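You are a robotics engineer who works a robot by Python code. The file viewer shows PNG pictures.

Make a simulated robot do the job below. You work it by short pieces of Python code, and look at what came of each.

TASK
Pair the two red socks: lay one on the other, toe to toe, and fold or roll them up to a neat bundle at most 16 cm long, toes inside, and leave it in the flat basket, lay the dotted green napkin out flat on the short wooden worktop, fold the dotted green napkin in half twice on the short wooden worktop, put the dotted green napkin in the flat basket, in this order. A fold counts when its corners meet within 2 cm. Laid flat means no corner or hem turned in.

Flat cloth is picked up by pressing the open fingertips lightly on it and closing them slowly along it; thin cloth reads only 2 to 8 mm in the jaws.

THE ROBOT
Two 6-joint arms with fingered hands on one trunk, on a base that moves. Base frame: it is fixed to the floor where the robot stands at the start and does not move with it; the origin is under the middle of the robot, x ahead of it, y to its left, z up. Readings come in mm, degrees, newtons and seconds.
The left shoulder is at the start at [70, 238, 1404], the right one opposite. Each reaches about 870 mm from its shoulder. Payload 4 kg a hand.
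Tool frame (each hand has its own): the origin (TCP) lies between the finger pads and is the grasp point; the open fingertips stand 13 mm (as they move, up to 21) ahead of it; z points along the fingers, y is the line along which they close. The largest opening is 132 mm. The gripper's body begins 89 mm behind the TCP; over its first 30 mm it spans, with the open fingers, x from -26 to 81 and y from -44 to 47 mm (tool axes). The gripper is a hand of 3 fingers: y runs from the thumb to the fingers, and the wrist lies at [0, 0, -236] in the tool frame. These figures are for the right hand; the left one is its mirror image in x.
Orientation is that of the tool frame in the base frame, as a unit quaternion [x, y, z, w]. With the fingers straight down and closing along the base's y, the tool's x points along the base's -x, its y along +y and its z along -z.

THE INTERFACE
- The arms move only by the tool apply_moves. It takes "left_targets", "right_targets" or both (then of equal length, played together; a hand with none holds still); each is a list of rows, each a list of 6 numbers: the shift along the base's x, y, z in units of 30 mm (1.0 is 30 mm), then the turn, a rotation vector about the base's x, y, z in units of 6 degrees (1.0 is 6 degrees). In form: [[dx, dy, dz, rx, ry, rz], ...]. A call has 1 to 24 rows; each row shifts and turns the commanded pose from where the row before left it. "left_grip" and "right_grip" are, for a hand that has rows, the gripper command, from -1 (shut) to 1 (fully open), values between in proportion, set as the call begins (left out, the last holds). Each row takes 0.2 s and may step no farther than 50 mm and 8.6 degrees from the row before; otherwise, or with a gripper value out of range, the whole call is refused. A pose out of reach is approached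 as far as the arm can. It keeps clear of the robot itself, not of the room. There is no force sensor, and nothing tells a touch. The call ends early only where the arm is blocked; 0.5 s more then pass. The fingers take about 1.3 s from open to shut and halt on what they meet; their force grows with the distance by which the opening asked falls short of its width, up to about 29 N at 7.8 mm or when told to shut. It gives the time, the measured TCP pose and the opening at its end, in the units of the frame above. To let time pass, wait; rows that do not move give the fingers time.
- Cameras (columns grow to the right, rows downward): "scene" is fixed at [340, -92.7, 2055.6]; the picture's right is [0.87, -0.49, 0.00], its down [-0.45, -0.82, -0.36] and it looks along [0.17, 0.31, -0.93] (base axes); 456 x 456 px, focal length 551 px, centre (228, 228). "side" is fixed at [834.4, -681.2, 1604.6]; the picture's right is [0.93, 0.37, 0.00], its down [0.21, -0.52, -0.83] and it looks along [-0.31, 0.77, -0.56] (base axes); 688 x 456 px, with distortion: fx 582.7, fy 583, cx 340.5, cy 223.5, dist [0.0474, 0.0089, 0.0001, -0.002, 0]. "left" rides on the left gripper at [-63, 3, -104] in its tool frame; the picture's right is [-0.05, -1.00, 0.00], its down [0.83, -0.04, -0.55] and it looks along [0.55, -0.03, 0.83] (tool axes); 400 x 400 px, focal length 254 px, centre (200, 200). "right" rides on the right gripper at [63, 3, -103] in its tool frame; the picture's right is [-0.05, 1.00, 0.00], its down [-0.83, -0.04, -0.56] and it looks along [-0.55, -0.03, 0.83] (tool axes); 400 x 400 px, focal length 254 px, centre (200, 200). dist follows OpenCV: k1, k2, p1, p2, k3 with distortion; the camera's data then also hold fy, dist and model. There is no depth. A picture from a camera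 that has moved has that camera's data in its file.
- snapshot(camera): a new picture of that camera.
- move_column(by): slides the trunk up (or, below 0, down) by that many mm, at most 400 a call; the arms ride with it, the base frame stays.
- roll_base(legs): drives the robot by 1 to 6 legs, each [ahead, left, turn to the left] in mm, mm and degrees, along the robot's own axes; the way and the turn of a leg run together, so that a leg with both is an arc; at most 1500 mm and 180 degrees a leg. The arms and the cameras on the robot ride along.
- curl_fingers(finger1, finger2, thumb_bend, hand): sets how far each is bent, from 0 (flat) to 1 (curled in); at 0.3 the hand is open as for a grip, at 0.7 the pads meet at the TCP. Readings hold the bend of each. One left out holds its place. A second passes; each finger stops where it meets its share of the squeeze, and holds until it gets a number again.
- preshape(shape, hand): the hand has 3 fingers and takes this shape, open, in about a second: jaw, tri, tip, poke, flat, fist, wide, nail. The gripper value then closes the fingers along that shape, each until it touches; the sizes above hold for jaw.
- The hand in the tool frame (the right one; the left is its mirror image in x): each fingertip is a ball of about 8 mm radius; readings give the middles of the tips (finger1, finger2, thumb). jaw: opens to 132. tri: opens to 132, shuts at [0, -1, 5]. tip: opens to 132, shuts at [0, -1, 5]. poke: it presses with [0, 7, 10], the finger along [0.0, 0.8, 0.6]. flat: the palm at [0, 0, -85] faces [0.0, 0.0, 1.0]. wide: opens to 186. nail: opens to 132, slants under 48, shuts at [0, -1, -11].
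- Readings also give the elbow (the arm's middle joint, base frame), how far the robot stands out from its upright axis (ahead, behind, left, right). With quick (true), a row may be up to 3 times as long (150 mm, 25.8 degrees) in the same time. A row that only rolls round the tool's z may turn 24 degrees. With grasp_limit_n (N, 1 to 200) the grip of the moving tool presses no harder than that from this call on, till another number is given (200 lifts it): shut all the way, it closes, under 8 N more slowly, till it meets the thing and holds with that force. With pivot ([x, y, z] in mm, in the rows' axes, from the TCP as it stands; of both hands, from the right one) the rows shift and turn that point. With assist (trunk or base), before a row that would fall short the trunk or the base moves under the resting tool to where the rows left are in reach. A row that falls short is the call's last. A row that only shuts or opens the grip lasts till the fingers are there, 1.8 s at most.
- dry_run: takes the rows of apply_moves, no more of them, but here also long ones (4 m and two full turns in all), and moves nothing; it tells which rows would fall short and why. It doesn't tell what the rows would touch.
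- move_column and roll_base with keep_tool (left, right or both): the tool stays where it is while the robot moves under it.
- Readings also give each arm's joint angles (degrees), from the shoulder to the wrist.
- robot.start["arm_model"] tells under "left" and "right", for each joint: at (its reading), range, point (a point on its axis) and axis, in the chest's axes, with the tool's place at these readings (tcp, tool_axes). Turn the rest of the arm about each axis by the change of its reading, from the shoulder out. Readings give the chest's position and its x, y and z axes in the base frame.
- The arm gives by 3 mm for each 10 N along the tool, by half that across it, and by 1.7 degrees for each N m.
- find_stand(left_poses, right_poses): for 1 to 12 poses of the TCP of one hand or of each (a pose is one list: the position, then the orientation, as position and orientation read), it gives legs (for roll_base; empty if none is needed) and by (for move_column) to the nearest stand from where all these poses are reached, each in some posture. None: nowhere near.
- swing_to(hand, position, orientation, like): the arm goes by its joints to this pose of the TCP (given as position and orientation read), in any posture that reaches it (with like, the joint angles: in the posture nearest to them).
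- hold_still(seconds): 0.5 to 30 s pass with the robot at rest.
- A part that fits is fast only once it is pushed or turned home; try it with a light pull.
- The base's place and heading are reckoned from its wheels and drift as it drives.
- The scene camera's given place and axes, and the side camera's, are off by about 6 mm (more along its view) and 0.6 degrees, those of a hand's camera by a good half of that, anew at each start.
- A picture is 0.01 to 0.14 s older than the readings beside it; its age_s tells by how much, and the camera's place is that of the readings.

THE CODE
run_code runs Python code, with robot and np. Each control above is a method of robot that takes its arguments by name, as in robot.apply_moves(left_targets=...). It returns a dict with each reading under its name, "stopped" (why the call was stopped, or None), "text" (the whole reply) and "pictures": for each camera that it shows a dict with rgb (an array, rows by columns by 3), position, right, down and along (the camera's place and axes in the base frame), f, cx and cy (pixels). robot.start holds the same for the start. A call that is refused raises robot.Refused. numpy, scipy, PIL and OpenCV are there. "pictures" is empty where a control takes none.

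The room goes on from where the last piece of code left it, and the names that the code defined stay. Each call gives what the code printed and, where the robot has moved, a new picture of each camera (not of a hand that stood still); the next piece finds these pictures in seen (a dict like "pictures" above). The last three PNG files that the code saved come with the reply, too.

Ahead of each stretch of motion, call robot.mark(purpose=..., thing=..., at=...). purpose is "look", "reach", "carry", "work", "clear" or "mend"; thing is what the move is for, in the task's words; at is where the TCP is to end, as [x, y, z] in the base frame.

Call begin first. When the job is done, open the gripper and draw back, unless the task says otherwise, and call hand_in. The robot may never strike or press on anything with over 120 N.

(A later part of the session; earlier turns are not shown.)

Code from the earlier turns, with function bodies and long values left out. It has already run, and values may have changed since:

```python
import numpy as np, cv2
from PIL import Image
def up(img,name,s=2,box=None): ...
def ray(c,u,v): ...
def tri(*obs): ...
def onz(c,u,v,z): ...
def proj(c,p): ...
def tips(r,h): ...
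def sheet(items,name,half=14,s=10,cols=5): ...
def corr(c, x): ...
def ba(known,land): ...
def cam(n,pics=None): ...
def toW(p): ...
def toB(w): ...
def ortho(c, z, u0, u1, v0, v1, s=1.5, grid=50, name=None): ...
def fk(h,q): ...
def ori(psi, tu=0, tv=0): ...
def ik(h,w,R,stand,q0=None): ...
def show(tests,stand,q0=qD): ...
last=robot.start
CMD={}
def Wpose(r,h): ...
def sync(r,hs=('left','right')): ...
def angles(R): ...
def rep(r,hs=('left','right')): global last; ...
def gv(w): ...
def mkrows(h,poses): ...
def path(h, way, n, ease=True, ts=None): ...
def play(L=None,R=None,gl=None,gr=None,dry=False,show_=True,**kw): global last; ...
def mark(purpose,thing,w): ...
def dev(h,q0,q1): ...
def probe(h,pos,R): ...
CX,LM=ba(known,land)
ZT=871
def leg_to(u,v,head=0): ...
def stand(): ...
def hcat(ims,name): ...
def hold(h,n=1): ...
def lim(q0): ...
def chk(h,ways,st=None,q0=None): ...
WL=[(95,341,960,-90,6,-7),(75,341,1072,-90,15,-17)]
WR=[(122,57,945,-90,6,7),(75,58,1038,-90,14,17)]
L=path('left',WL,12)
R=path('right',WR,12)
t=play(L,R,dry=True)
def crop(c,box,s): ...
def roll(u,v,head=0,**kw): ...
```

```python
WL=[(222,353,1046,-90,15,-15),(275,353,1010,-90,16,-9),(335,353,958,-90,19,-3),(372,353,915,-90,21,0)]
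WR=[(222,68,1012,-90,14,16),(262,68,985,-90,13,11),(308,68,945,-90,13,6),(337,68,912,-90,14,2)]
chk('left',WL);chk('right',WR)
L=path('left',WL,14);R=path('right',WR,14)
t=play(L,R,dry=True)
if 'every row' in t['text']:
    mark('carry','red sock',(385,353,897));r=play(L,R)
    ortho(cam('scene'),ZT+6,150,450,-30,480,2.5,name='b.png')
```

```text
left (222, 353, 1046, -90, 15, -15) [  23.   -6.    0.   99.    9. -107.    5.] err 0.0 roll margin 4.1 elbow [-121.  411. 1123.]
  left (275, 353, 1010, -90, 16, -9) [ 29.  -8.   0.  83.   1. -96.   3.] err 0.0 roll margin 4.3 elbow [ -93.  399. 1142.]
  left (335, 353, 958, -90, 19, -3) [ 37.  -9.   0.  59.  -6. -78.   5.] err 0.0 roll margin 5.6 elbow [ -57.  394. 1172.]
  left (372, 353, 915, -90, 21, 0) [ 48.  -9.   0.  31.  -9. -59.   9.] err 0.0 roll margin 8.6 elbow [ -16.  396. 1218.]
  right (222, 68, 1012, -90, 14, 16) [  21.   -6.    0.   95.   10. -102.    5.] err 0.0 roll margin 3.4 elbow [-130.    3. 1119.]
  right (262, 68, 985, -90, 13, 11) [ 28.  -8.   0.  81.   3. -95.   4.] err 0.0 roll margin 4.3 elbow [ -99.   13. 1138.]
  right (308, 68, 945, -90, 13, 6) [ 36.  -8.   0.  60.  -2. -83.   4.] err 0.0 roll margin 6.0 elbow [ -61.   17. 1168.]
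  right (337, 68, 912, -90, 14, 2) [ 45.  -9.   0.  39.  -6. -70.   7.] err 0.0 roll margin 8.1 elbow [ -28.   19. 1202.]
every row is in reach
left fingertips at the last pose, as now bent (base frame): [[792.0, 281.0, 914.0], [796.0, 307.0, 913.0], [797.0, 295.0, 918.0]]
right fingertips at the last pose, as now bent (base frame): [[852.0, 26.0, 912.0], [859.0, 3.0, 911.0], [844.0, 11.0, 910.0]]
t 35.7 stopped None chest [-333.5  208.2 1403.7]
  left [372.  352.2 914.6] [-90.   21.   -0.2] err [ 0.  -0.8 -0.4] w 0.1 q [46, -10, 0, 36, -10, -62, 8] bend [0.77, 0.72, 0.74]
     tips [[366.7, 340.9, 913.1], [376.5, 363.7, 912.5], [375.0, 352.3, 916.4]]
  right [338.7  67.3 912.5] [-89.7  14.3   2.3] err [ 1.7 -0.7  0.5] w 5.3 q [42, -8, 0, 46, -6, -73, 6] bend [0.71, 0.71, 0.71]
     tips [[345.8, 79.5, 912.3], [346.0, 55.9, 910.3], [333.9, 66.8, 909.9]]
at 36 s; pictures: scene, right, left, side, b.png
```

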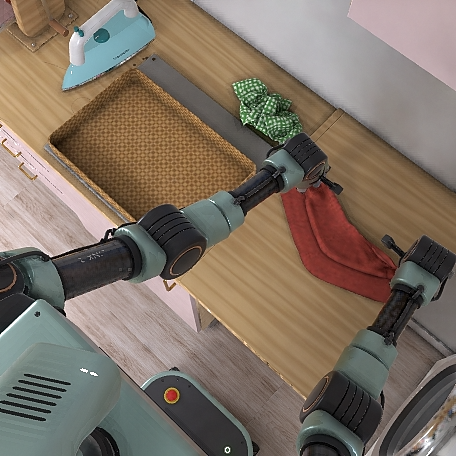

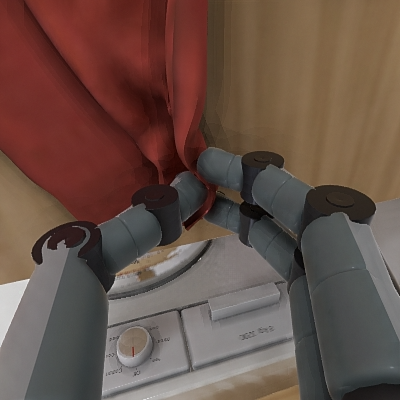

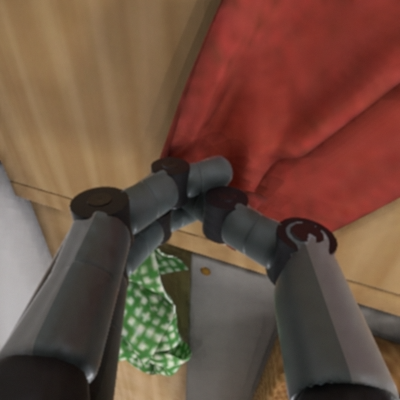

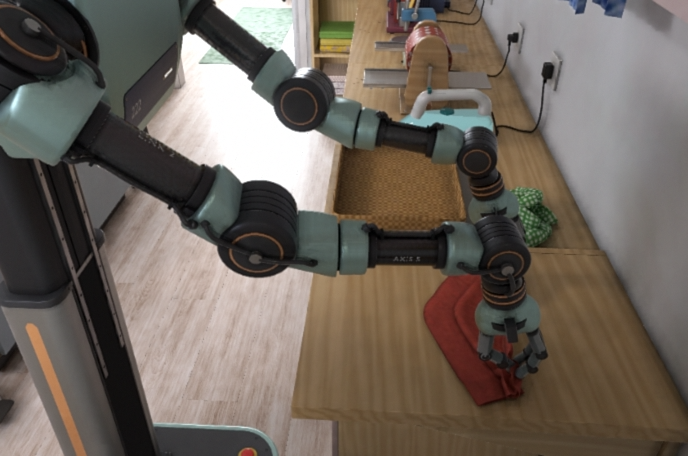

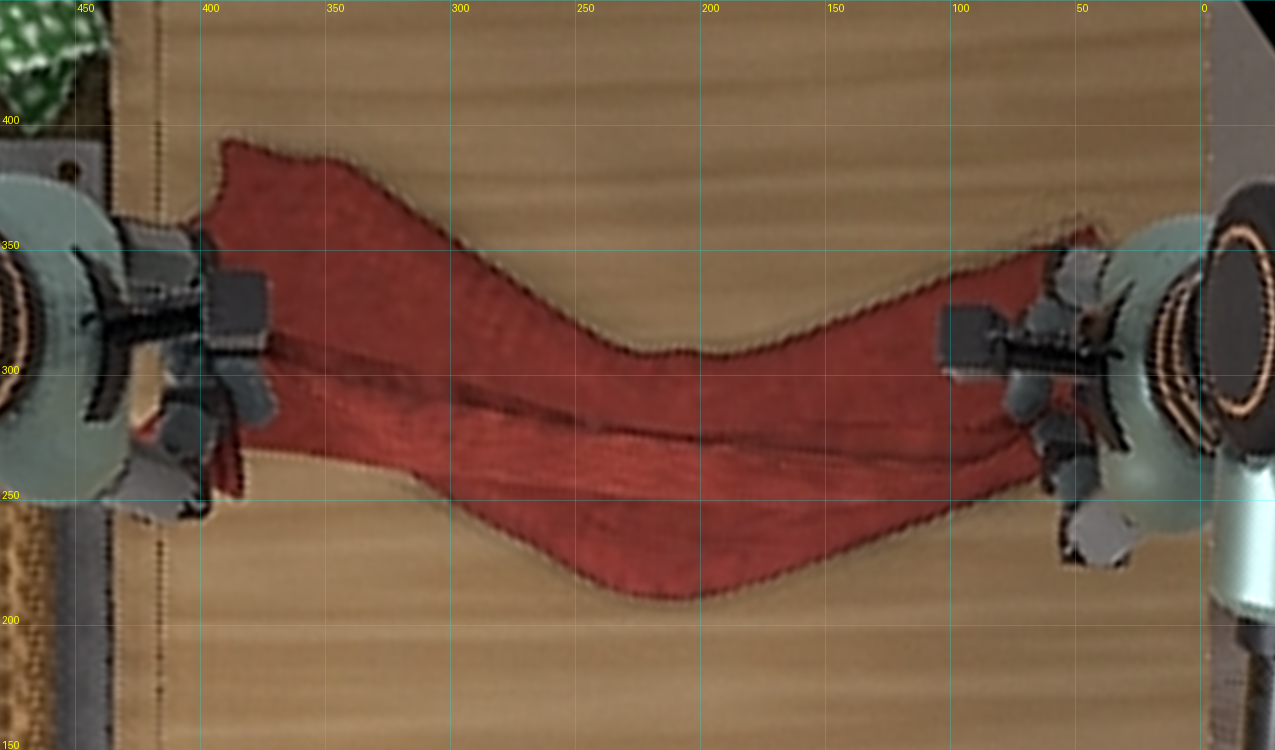

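```python
def enh(im,g=1.6): 
    a=np.array(im).astype(float);return Image.fromarray(np.clip(a*g,0,255).astype(np.uint8))
enh(ortho(cam('scene'),ZT+6,150,450,-30,480,2.5),1.4).save('b.png')
enh(ortho(cam('side'),ZT+6,150,450,-30,480,2.5),1.6).save('a.png')
print(last['pictures'].keys())
```

```text
dict_keys([])
at 36 s; pictures: b.png, a.png
```

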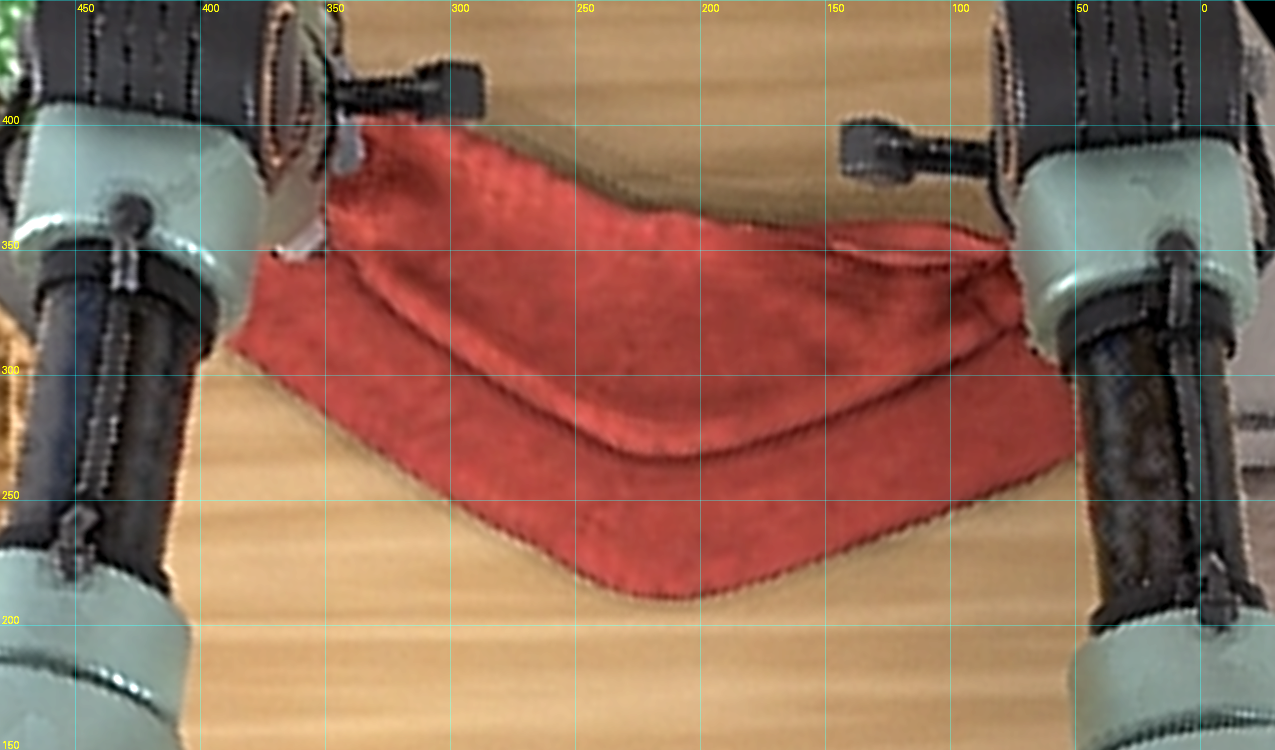

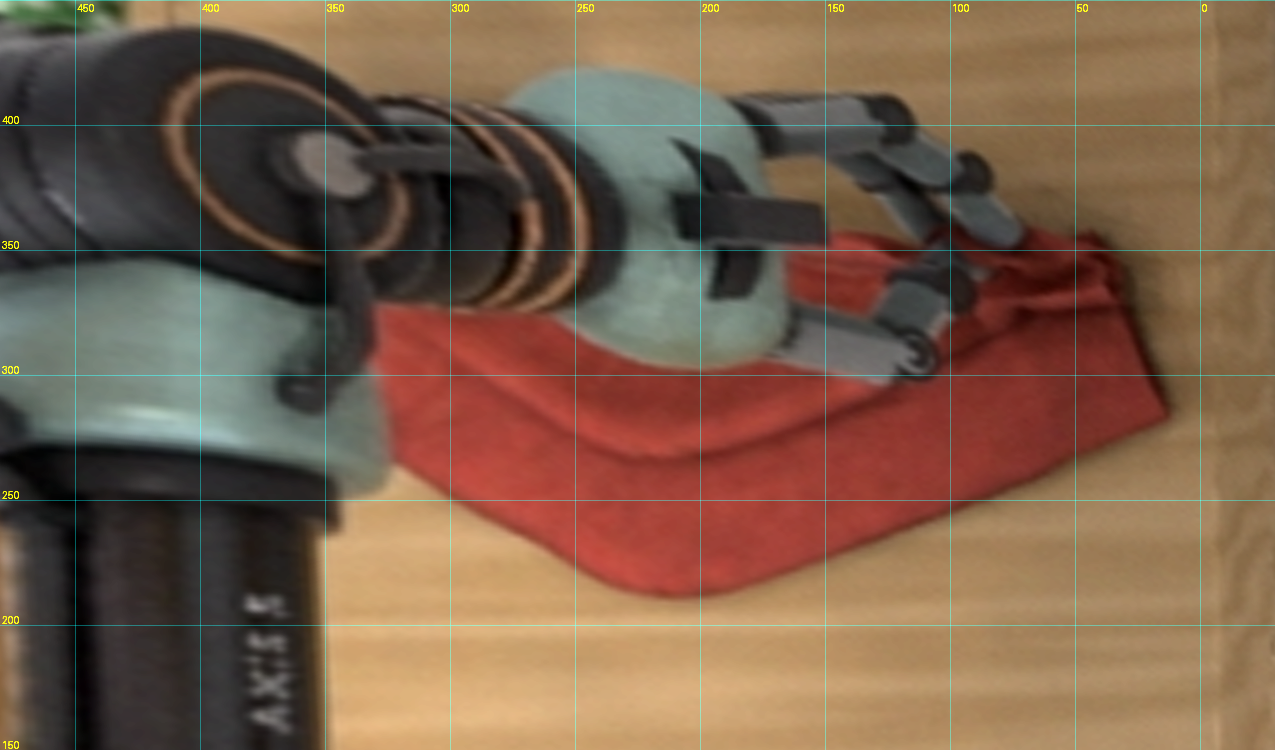

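```python
WL=[(320,353,985,-90,16,-5),(250,353,1030,-90,14,-12),(185,353,1035,-90,11,-17)]
WR=[(295,68,965,-90,12,7),(240,68,1000,-90,11,14),(185,68,1003,-90,9,19)]
chk('left',WL);chk('right',WR)
L=path('left',WL,11);R=path('right',WR,11)
t=play(L,R,dry=True)
if 'every row' in t['text']:
    mark('mend','red sock',WL[-1]);r=play(L,R)
def snap(*ns):
    out={}
    for n in ns: out[n]=corr(robot.snapshot(camera=n)['pictures'][n],CX[n])
    return out
C=snap('scene','side')
enh(ortho(C['scene'],ZT+6,150,450,-30,480,2.5),1.4).save('b.png')
enh(crop(C['side'],(370,200,540,410),5),1.5).save('a.png')
```

```text
left (320, 353, 985, -90, 16, -5) [ 37.  -9.   0.  66.  -3. -87.   4.] err 0.0 roll margin 5.9 elbow [ -58.  397. 1169.]
  left (250, 353, 1030, -90, 14, -12) [  27.   -7.    0.   90.    5. -103.    4.] err 0.0 roll margin 4.8 elbow [-101.  405. 1135.]
  left (185, 353, 1035, -90, 11, -17) [  19.   -5.    0.  104.   13. -111.    7.] err 0.0 roll margin 4.1 elbow [-141.  418. 1112.]
  right (295, 68, 965, -90, 12, 7) [ 35.  -8.   0.  67.  -1. -89.   4.] err 0.0 roll margin 5.4 elbow [ -68.   17. 1161.]
  right (240, 68, 1000, -90, 11, 14) [  26.   -6.    0.   87.    8. -101.    5.] err 0.0 roll margin 4.8 elbow [-107.    6. 1131.]
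  right (185, 68, 1003, -90, 9, 19) [  18.   -4.    0.   99.   15. -107.    7.] err 0.0 roll margin 4.9 elbow [-147.   -7. 1109.]
every row is in reach
left fingertips at the last pose, as now bent (base frame): [[613.0, 225.0, 1039.0], [618.0, 249.0, 1029.0], [618.0, 239.0, 1037.0]]
right fingertips at the last pose, as now bent (base frame): [[706.0, -20.0, 1006.0], [714.0, -42.0, 998.0], [699.0, -35.0, 1002.0]]
t 41.5 stopped None chest [-336.2  208.5 1405.7]
  left [ 183.2  352.7 1037.6] [-89.9  11.1 -17. ] err [-1.8 -0.3  2.6] w 0.1 q [18, -6, 0, 105, 12, -112, 6] bend [0.77, 0.72, 0.74]
     tips [[177.4, 341.9, 1040.3], [187.6, 362.8, 1031.6], [186.5, 353.1, 1038.8]]
  right [ 187.    70.2 1001.7] [-90.2   8.9  19.1] err [ 2.   2.2 -1.3] w 5.3 q [17, -3, 0, 100, 16, -107, 8] bend [0.71, 0.71, 0.71]
     tips [[193.8, 82.3, 1004.4], [194.2, 60.2, 995.6], [182.0, 70.3, 999.5]]
at 42 s; pictures: scene, right, left, side, b.png, a.png
```

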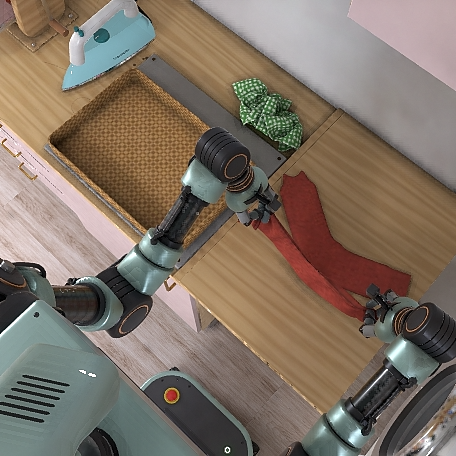

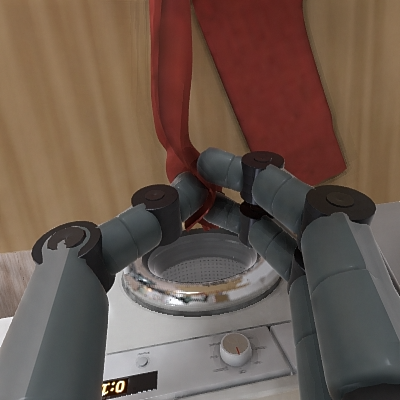

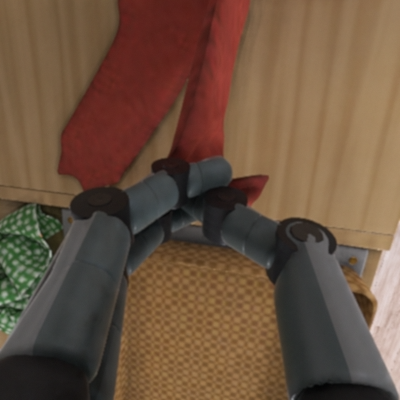

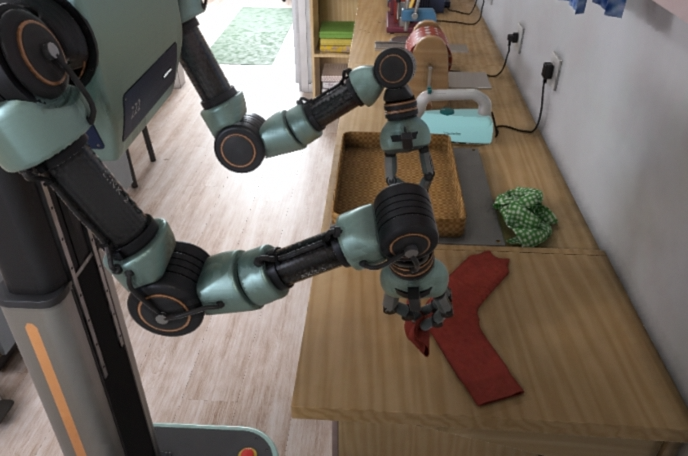

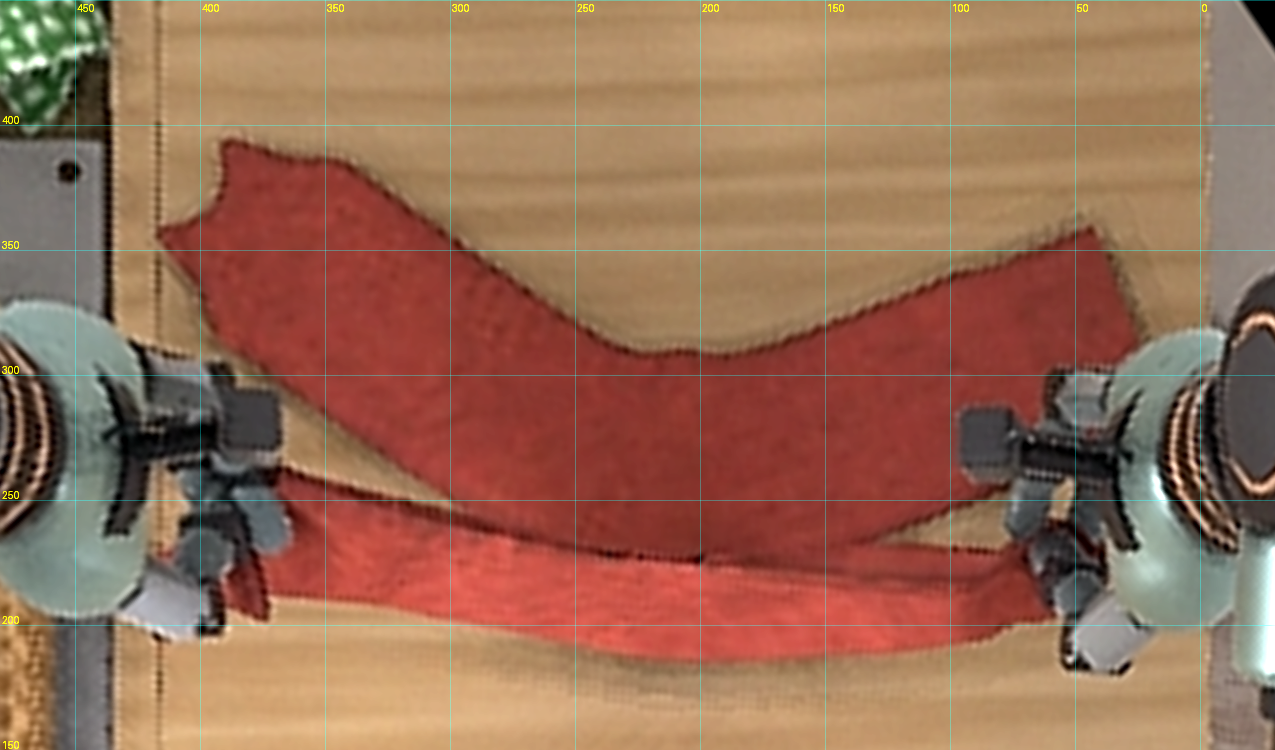

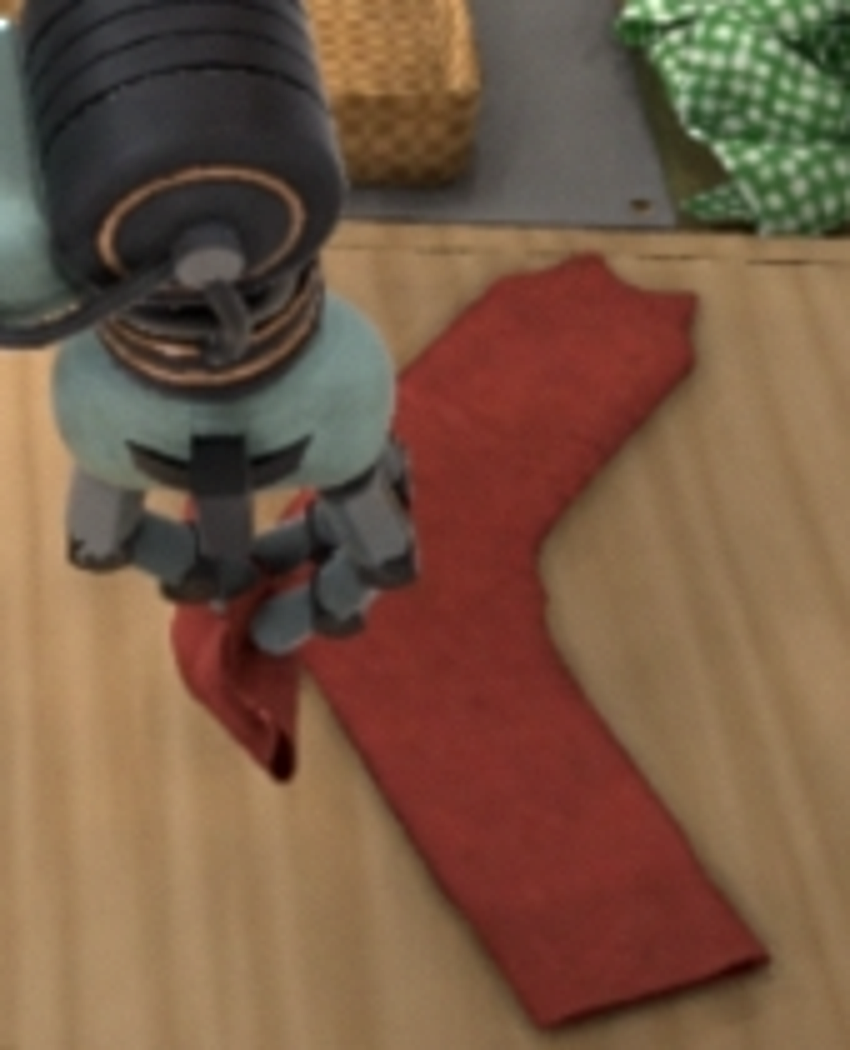

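```python
WL=[(205,353,1026,-90,12,-15),(262,353,995,-90,15,-9),(325,353,948,-90,18,-3),(362,353,915,-90,20,0)]
WR=[(203,68,993,-90,10,17),(250,68,970,-90,12,12),(297,68,938,-90,13,6),(327,68,912,-90,13,3)]
chk('left',WL);chk('right',WR)
L=path('left',WL,14);R=path('right',WR,14)
t=play(L,R,dry=True)
if 'every row' in t['text']:
    mark('carry','red sock',(380,353,897));r=play(L,R)
    C=snap('scene','side')
    enh(ortho(C['scene'],ZT+6,150,450,-30,480,2.5),1.4).save('b.png')
    enh(ortho(C['side'],ZT+6,150,450,-30,480,2.5),1.6).save('a.png')
```

```text
left (205, 353, 1026, -90, 12, -15) [  21.   -6.    0.   99.    9. -107.    5.] err 0.0 roll margin 3.3 elbow [-132.  412. 1119.]
  left (262, 353, 995, -90, 15, -9) [ 26.  -8.   0.  84.   1. -95.   3.] err 0.0 roll margin 3.3 elbow [-104.  399. 1136.]
  left (325, 353, 948, -90, 18, -3) [ 36.  -9.   0.  60.  -6. -78.   4.] err 0.0 roll margin 5.1 elbow [ -64.  394. 1167.]
  left (362, 353, 915, -90, 20, 0) [ 46.  -9.   0.  36.  -9. -63.   8.] err 0.0 roll margin 8.1 elbow [ -25.  395. 1207.]
  right (203, 68, 993, -90, 10, 17) [  19.   -5.    0.   94.   12. -103.    5.] err 0.0 roll margin 3.8 elbow [-138.   -1. 1115.]
  right (250, 68, 970, -90, 12, 12) [ 25.  -7.   0.  81.   5. -95.   3.] err 0.0 roll margin 4.0 elbow [-109.   10. 1132.]
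  right (297, 68, 938, -90, 13, 6) [ 34.  -9.   0.  63.  -2. -83.   4.] err 0.0 roll margin 5.1 elbow [ -72.   18. 1160.]
  right (327, 68, 912, -90, 13, 3) [ 43.  -9.   0.  43.  -5. -73.   6.] err 0.0 roll margin 7.6 elbow [ -36.   18. 1193.]
every row is in reach
left fingertips at the last pose, as now bent (base frame): [[783.0, 278.0, 915.0], [786.0, 304.0, 913.0], [787.0, 292.0, 918.0]]
right fingertips at the last pose, as now bent (base frame): [[842.0, 23.0, 912.0], [850.0, 0.0, 911.0], [834.0, 8.0, 911.0]]
t 47.9 stopped None chest [-334.2  207.7 1404.2]
  left [362.4 351.6 915.5] [-89.9  20.    0.1] err [ 0.4 -1.4  0.5] w 0.1 q [43, -10, 0, 42, -10, -65, 8] bend [0.77, 0.72, 0.74]
     tips [[357.1, 340.3, 914.1], [366.8, 363.1, 913.4], [365.2, 351.6, 918.0]]
  right [327.   68.4 912.8] [-90.1  12.7   2.9] err [-0.   0.4  0.8] w 5.2 q [40, -8, 0, 49, -5, -76, 6] bend [0.71, 0.71, 0.71]
     tips [[334.1, 80.6, 912.6], [334.2, 57.0, 910.2], [322.1, 67.9, 910.3]]
at 48 s; pictures: scene, right, left, side, b.png, a.png
```

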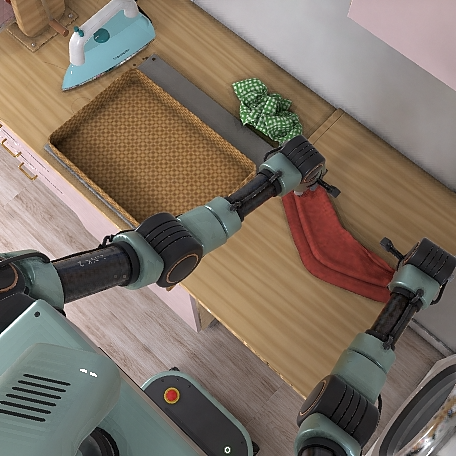

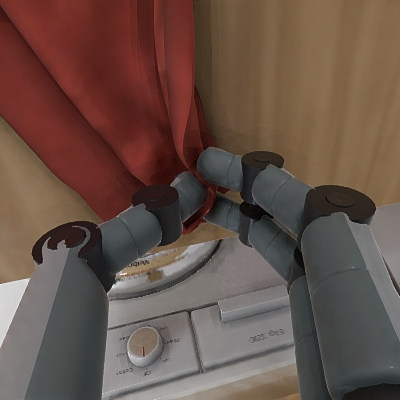

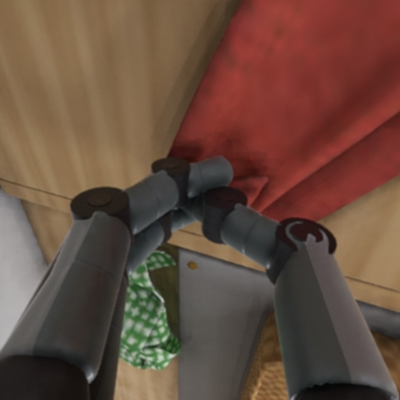

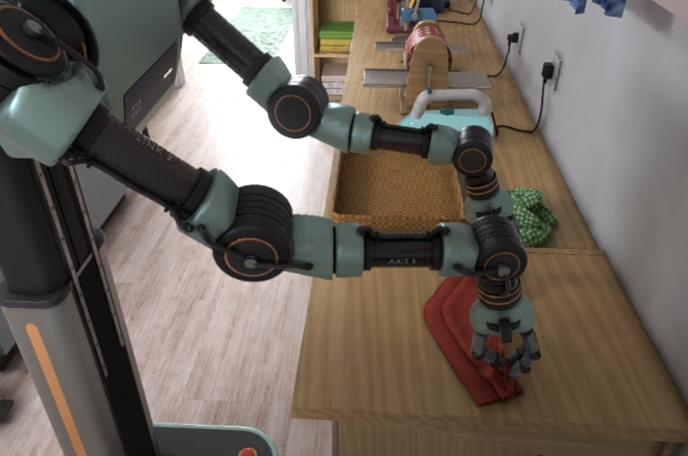

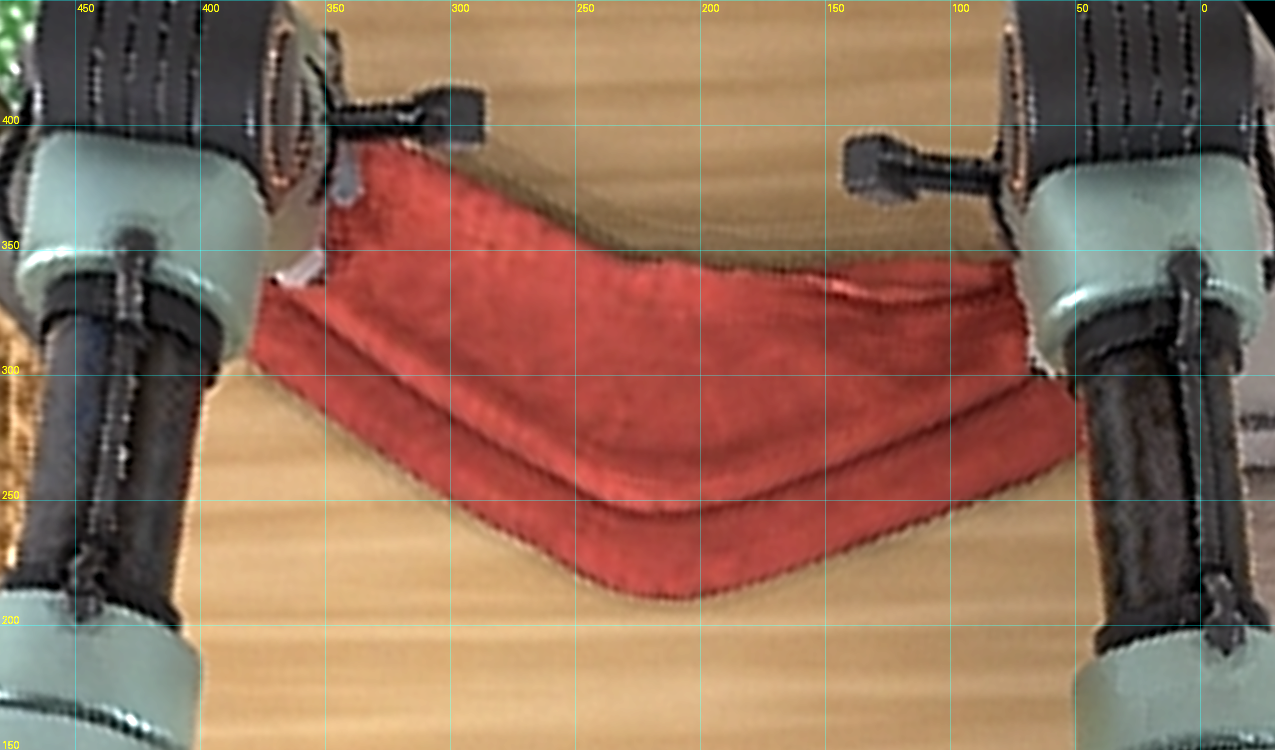

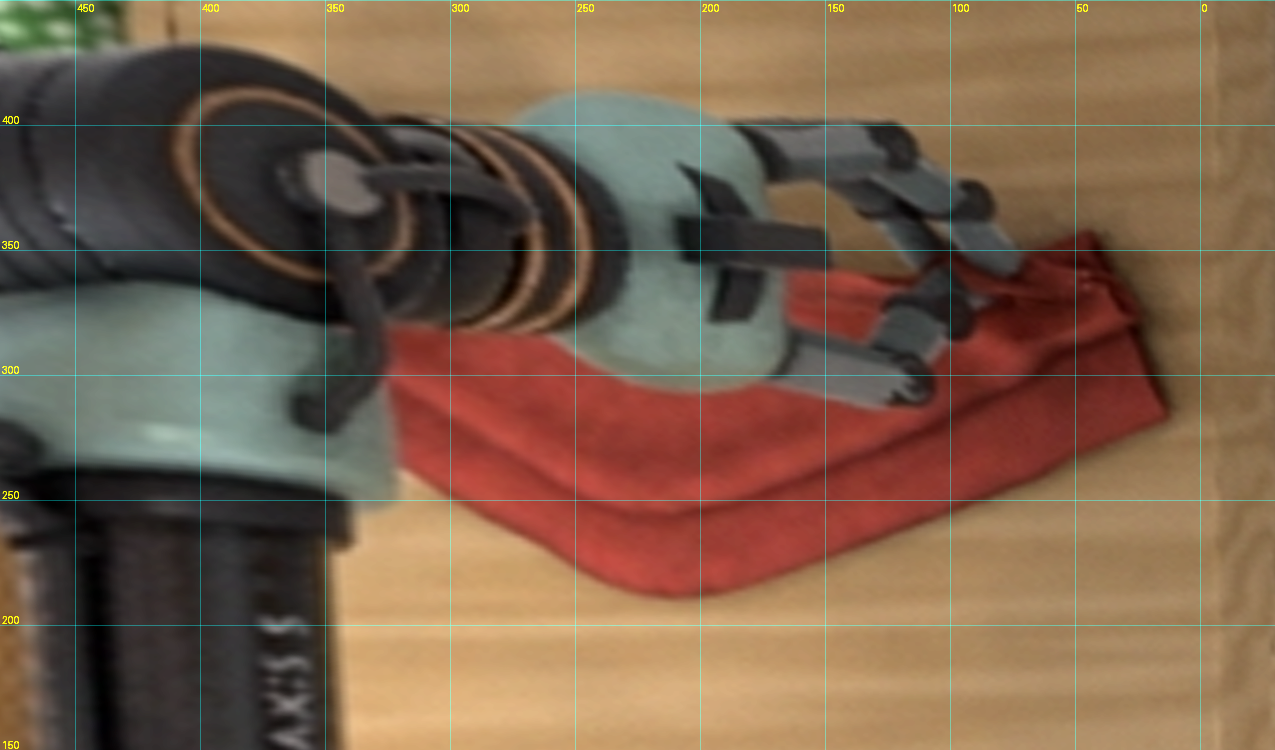

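```python
WL=[(305,353,978,-90,16,-6),(245,353,1020,-90,13,-12),(192,353,1030,-90,11,-16)]
WR=[(280,68,958,-90,12,8),(235,68,990,-90,11,14),(190,68,998,-90,9,18)]
L=path('left',WL,9);R=path('right',WR,9)
t=play(L,R,dry=True)
if 'every row' in t['text']:
    mark('mend','red sock',WL[-1]);r=play(L,R,show_=False)
    WL=[(205,353,1012,-90,11,-14),(252,353,978,-90,12,-9),(298,353,942,-90,12,-4),(326,353,915,-90,12,0)]
    WR=[(200,68,980,-90,9,16),(235,68,957,-90,9,12),(270,68,932,-90,9,7),(292,68,912,-90,8,4)]
    chk('left',WL);chk('right',WR)
    L=path('left',WL,12);R=path('right',WR,12)
    t=play(L,R,dry=True)
    if 'every row' in t['text']:
        mark('carry','red sock',WL[-1]);r=play(L,R)
    C=snap('scene','side')
    enh(ortho(C['scene'],ZT+6,150,450,-30,480,2.5),1.4).save('b.png')
    enh(ortho(C['side'],ZT+6,150,450,-30,480,2.5),1.6).save('a.png')
```

```text
every row is in reach
left fingertips at the last pose, as now bent (base frame): [[620.0, 226.0, 1034.0], [624.0, 251.0, 1024.0], [626.0, 241.0, 1032.0]]
right fingertips at the last pose, as now bent (base frame): [[711.0, -19.0, 1001.0], [719.0, -40.0, 993.0], [704.0, -34.0, 997.0]]
  left (205, 353, 1012, -90, 11, -14) [  20.   -6.    0.   97.    8. -106.    5.] err 0.0 roll margin 2.7 elbow [-133.  409. 1118.]
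  left (252, 353, 978, -90, 12, -9) [ 26.  -8.   0.  82.   1. -96.   3.] err 0.0 roll margin 3.4 elbow [-105.  400. 1134.]
  left (298, 353, 942, -90, 12, -4) [ 35.  -9.   0.  62.  -4. -85.   4.] err 0.0 roll margin 5.2 elbow [ -67.  396. 1163.]
  left (326, 353, 915, -90, 12, 0) [ 43.  -9.   0.  42.  -8. -74.   7.] err 0.0 roll margin 7.3 elbow [ -33.  394. 1196.]
  right (200, 68, 980, -90, 9, 16) [  19.   -6.    0.   93.   10. -102.    5.] err 0.0 roll margin 3.3 elbow [-140.    2. 1114.]
  right (235, 68, 957, -90, 9, 12) [ 25.  -7.   0.  81.   5. -96.   3.] err 0.0 roll margin 3.7 elbow [-113.    9. 1129.]
  right (270, 68, 932, -90, 9, 7) [ 31.  -8.   0.  66.  -1. -88.   4.] err 0.0 roll margin 4.8 elbow [ -83.   17. 1150.]
  right (292, 68, 912, -90, 8, 4) [ 38.  -9.   0.  52.  -4. -82.   5.] err 0.0 roll margin 6.1 elbow [ -55.   18. 1174.]
every row is in reach
left fingertips at the last pose, as now bent (base frame): [[748.0, 266.0, 915.0], [750.0, 292.0, 912.0], [754.0, 281.0, 917.0]]
right fingertips at the last pose, as now bent (base frame): [[809.0, 12.0, 912.0], [816.0, -11.0, 910.0], [801.0, -3.0, 911.0]]
t 56.5 stopped None chest [-334.5  207.7 1404.8]
  left [326.1 352.9 913.7] [-90.2  11.9  -0.3] err [ 0.1 -0.1 -1.3] w 0.1 q [42, -10, 0, 46, -9, -76, 6] bend [0.75, 0.75, 0.9]
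     tips [[323.5, 340.8, 911.3], [322.2, 364.3, 911.3], [332.6, 353.5, 915.6]]
  right [293.2  68.6 915.4] [-89.7   8.    3.9] err [1.2 0.6 3.4] w 5.2 q [36, -8, 0, 57, -4, -84, 5] bend [0.71, 0.71, 0.71]
     tips [[300.1, 80.8, 914.8], [300.2, 57.2, 912.1], [288.1, 68.1, 913.3]]
at 57 s; pictures: scene, right, left, side, b.png, a.png
```

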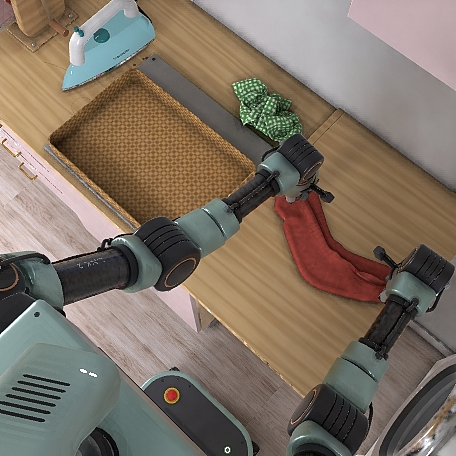

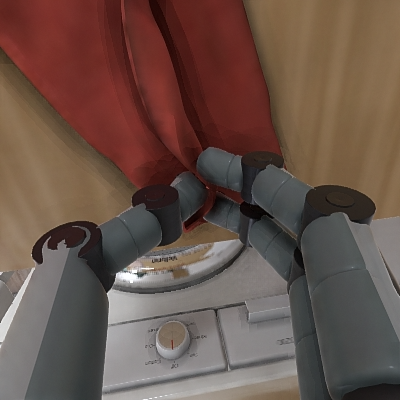

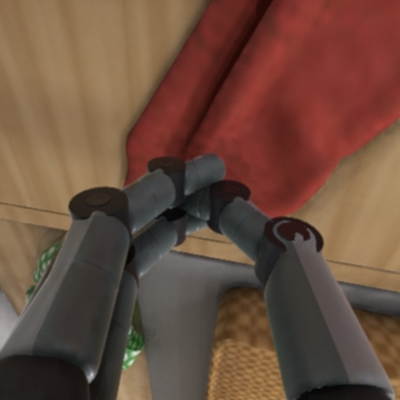

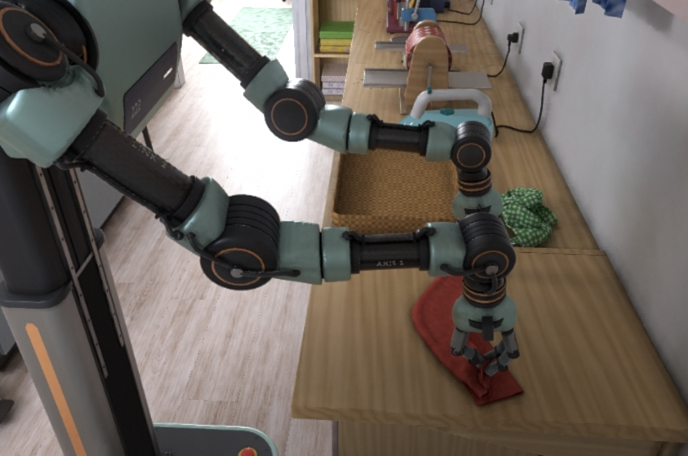

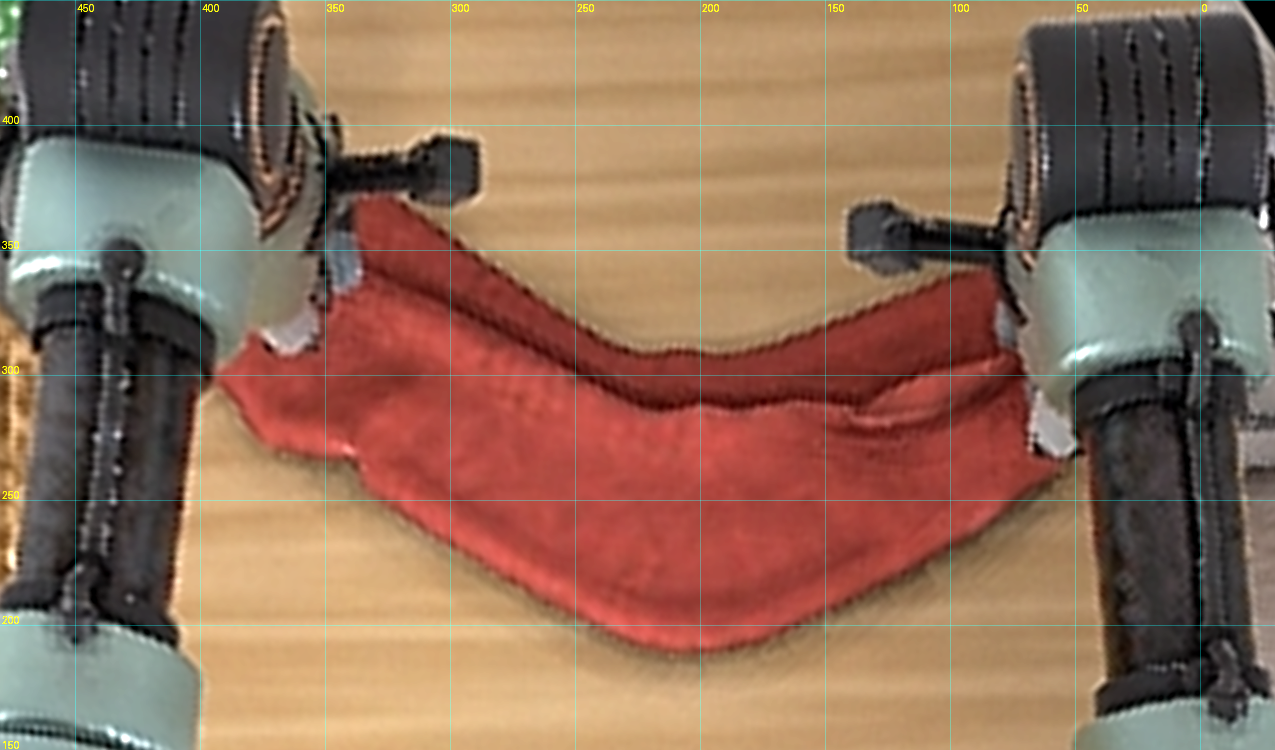

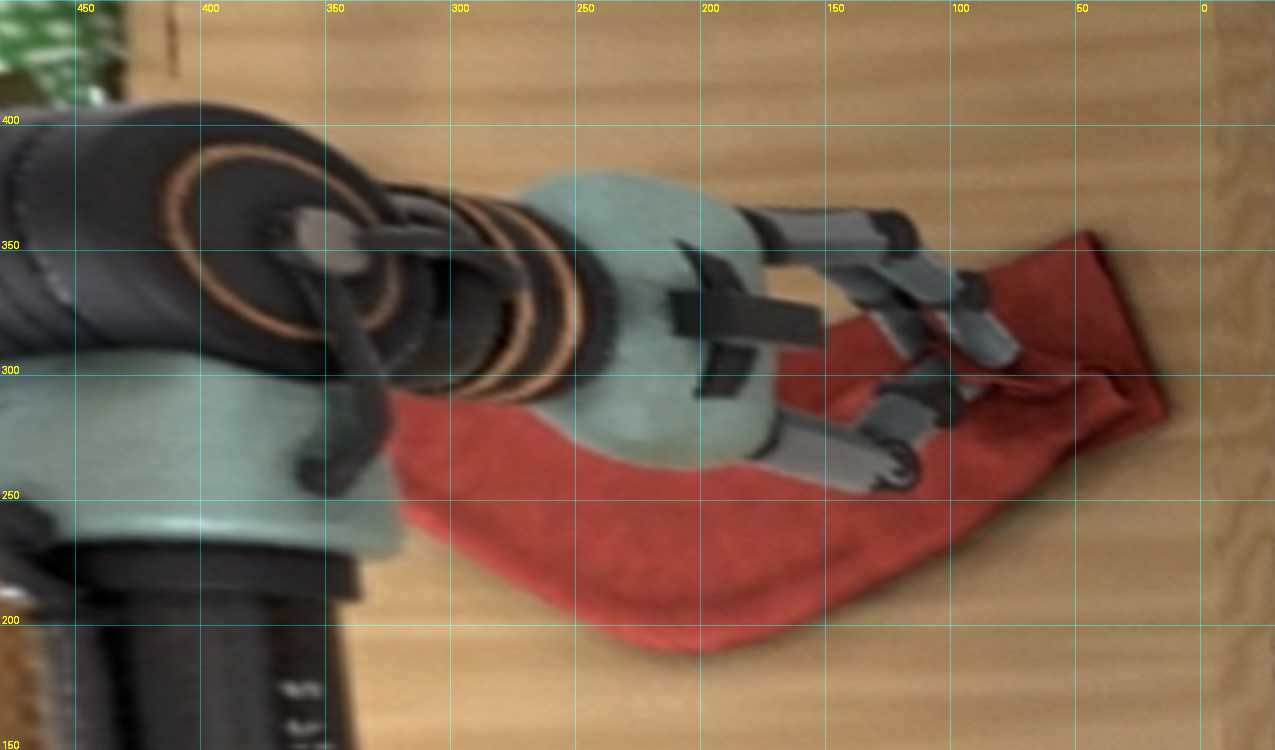

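```python
mark('mend','red sock',(320,365,975))
L=path('left',[(322,358,950,-90,10,0),(318,368,980,-90,8,0)],6)
r=play(L,None,gl=45)
C=snap('scene','side','left')
hcat([enh(ortho(C['scene'],ZT+6,200,430,250,480,3),1.4),enh(ortho(C['left'],ZT+6,200,430,250,480,3),1.4)],'a.png')
```

```text
t 58.9 stopped None chest [-334.8  207.8 1404.8]
  left [316.8 368.3 979.4] [-90.1   8.   -0. ] err [-1.2  0.3 -0.6] w 44.2 q [43, -9, 0, 56, -7, -91, 4] bend [0.56, 0.56, 0.57]
     tips [[347.3, 356.6, 978.8], [347.3, 380.1, 978.9], [286.6, 367.9, 971.4]]
at 59 s; pictures: scene, left, side, a.png
```

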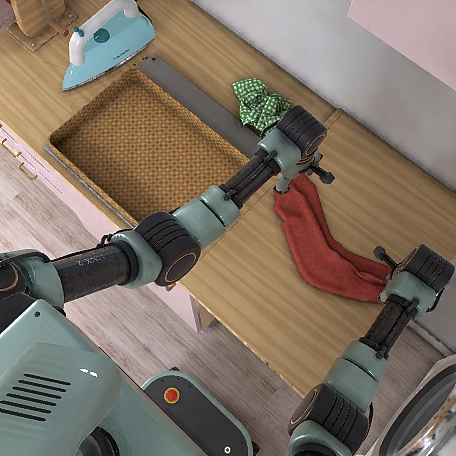

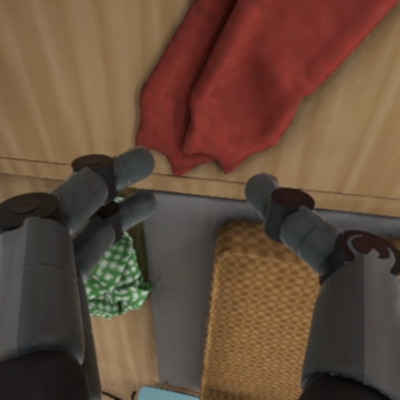

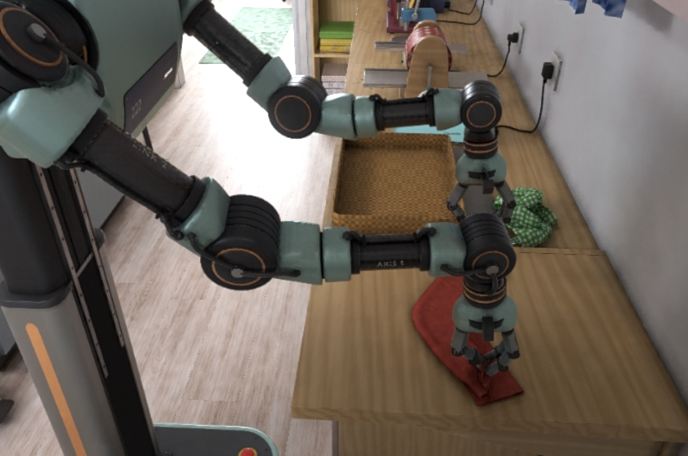

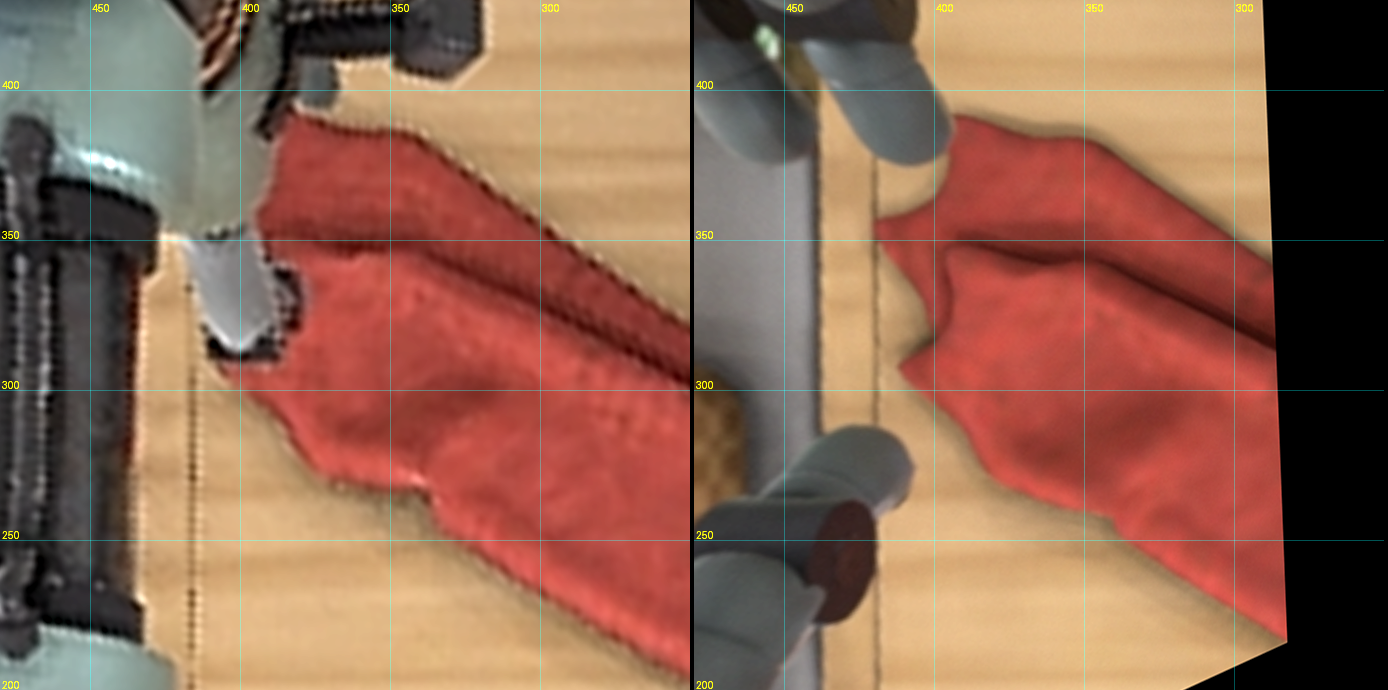

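```python
def pinch(hs,w0,wend=1.0,step=8,still=None,dz=None):
    # close in steps; still[h]: +1 fingers stay put, -1 thumb stays put, 0 symmetric
    ws=list(np.linspace(w0,wend,int(np.ceil((w0-wend)/step))+1));n=len(ws)-1
    for a,b in zip(ws[:-1],ws[1:]):
        A={}
        for h in hs:
            p,R=CMD[h];y=R.apply([0,1,0]);y[2]=0;y/=np.linalg.norm(y)
            A[h]=[(p+y*(a-b)/2*(still or {}).get(h,0)+np.array([0,0,(dz or {}).get(h,0)/n]),R)]
        r=play(A.get('left'),A.get('right'),gl=b,gr=b,show_=False)
        print(round(b,1),[(r[h+'_grip_width'],round(r[h+'_position'][2],1)) for h in hs])
    rep(r,hs);return r
w=(283.5,371.4,884.5,-126,4.9,-3.5);chk('left',[w])
mark('mend','red sock',w)
L=path('left',[(286,371,915,-122,5,-3),w],9)
r=play(L,None,gl=33)
```

```text
left (283.5, 371.4, 884.5, -126, 4.9, -3.5) [ 39.  -6.   0.  45.  -1. -80. -32.] err 0.0 roll margin 9.3 elbow [ -47.  411. 1179.]
t 61.5 stopped None chest [-336.9  208.1 1405.5]
  left [283.5 371.1 888.7] [-125.9    4.9   -3.6] err [-0.  -0.3  4.2] w 32.8 q [38, -7, 0, 48, -2, -81, -32] bend [0.6, 0.6, 0.6]
     tips [[295.6, 347.7, 885.7], [309.9, 366.5, 886.8], [264.2, 385.3, 882.1]]
at 62 s; pictures: scene, left, side
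```

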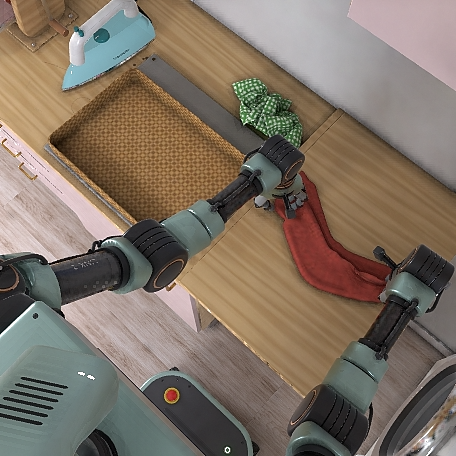

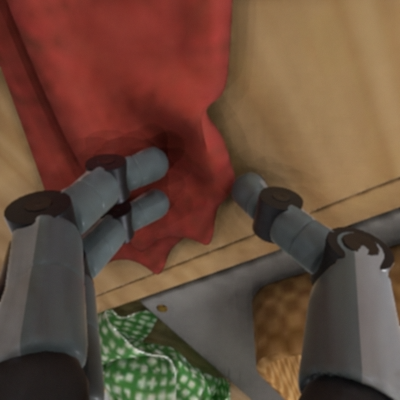

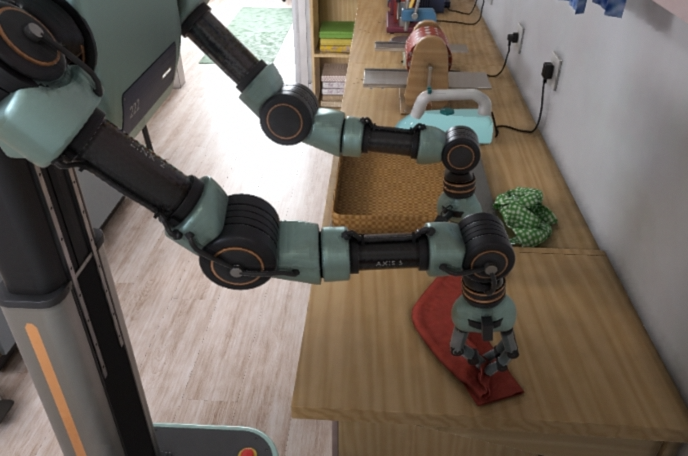

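```python
ZT=873
r=pinch(['left'],33,1.0,8,still={'left':1},dz={'left':0})
```

```text
25.0 [(17.7, 885.2)]
17.0 [(16.0, 887.4)]
9.0 [(10.8, 886.5)]
1.0 [(6.9, 886.7)]
t 67.3 stopped None chest [-336.3  208.4 1404.7]
  left [296.  362.4 886.7] [-125.9    5.    -3.8] err [-0.4  0.4  2.2] w 6.9 q [42, -7, 0, 41, -2, -78, -31] bend [0.71, 0.71, 0.7]
     tips [[295.5, 347.8, 884.1], [308.7, 367.9, 883.9], [292.0, 364.5, 885.2]]
at 67 s; pictures: scene, left, side
```

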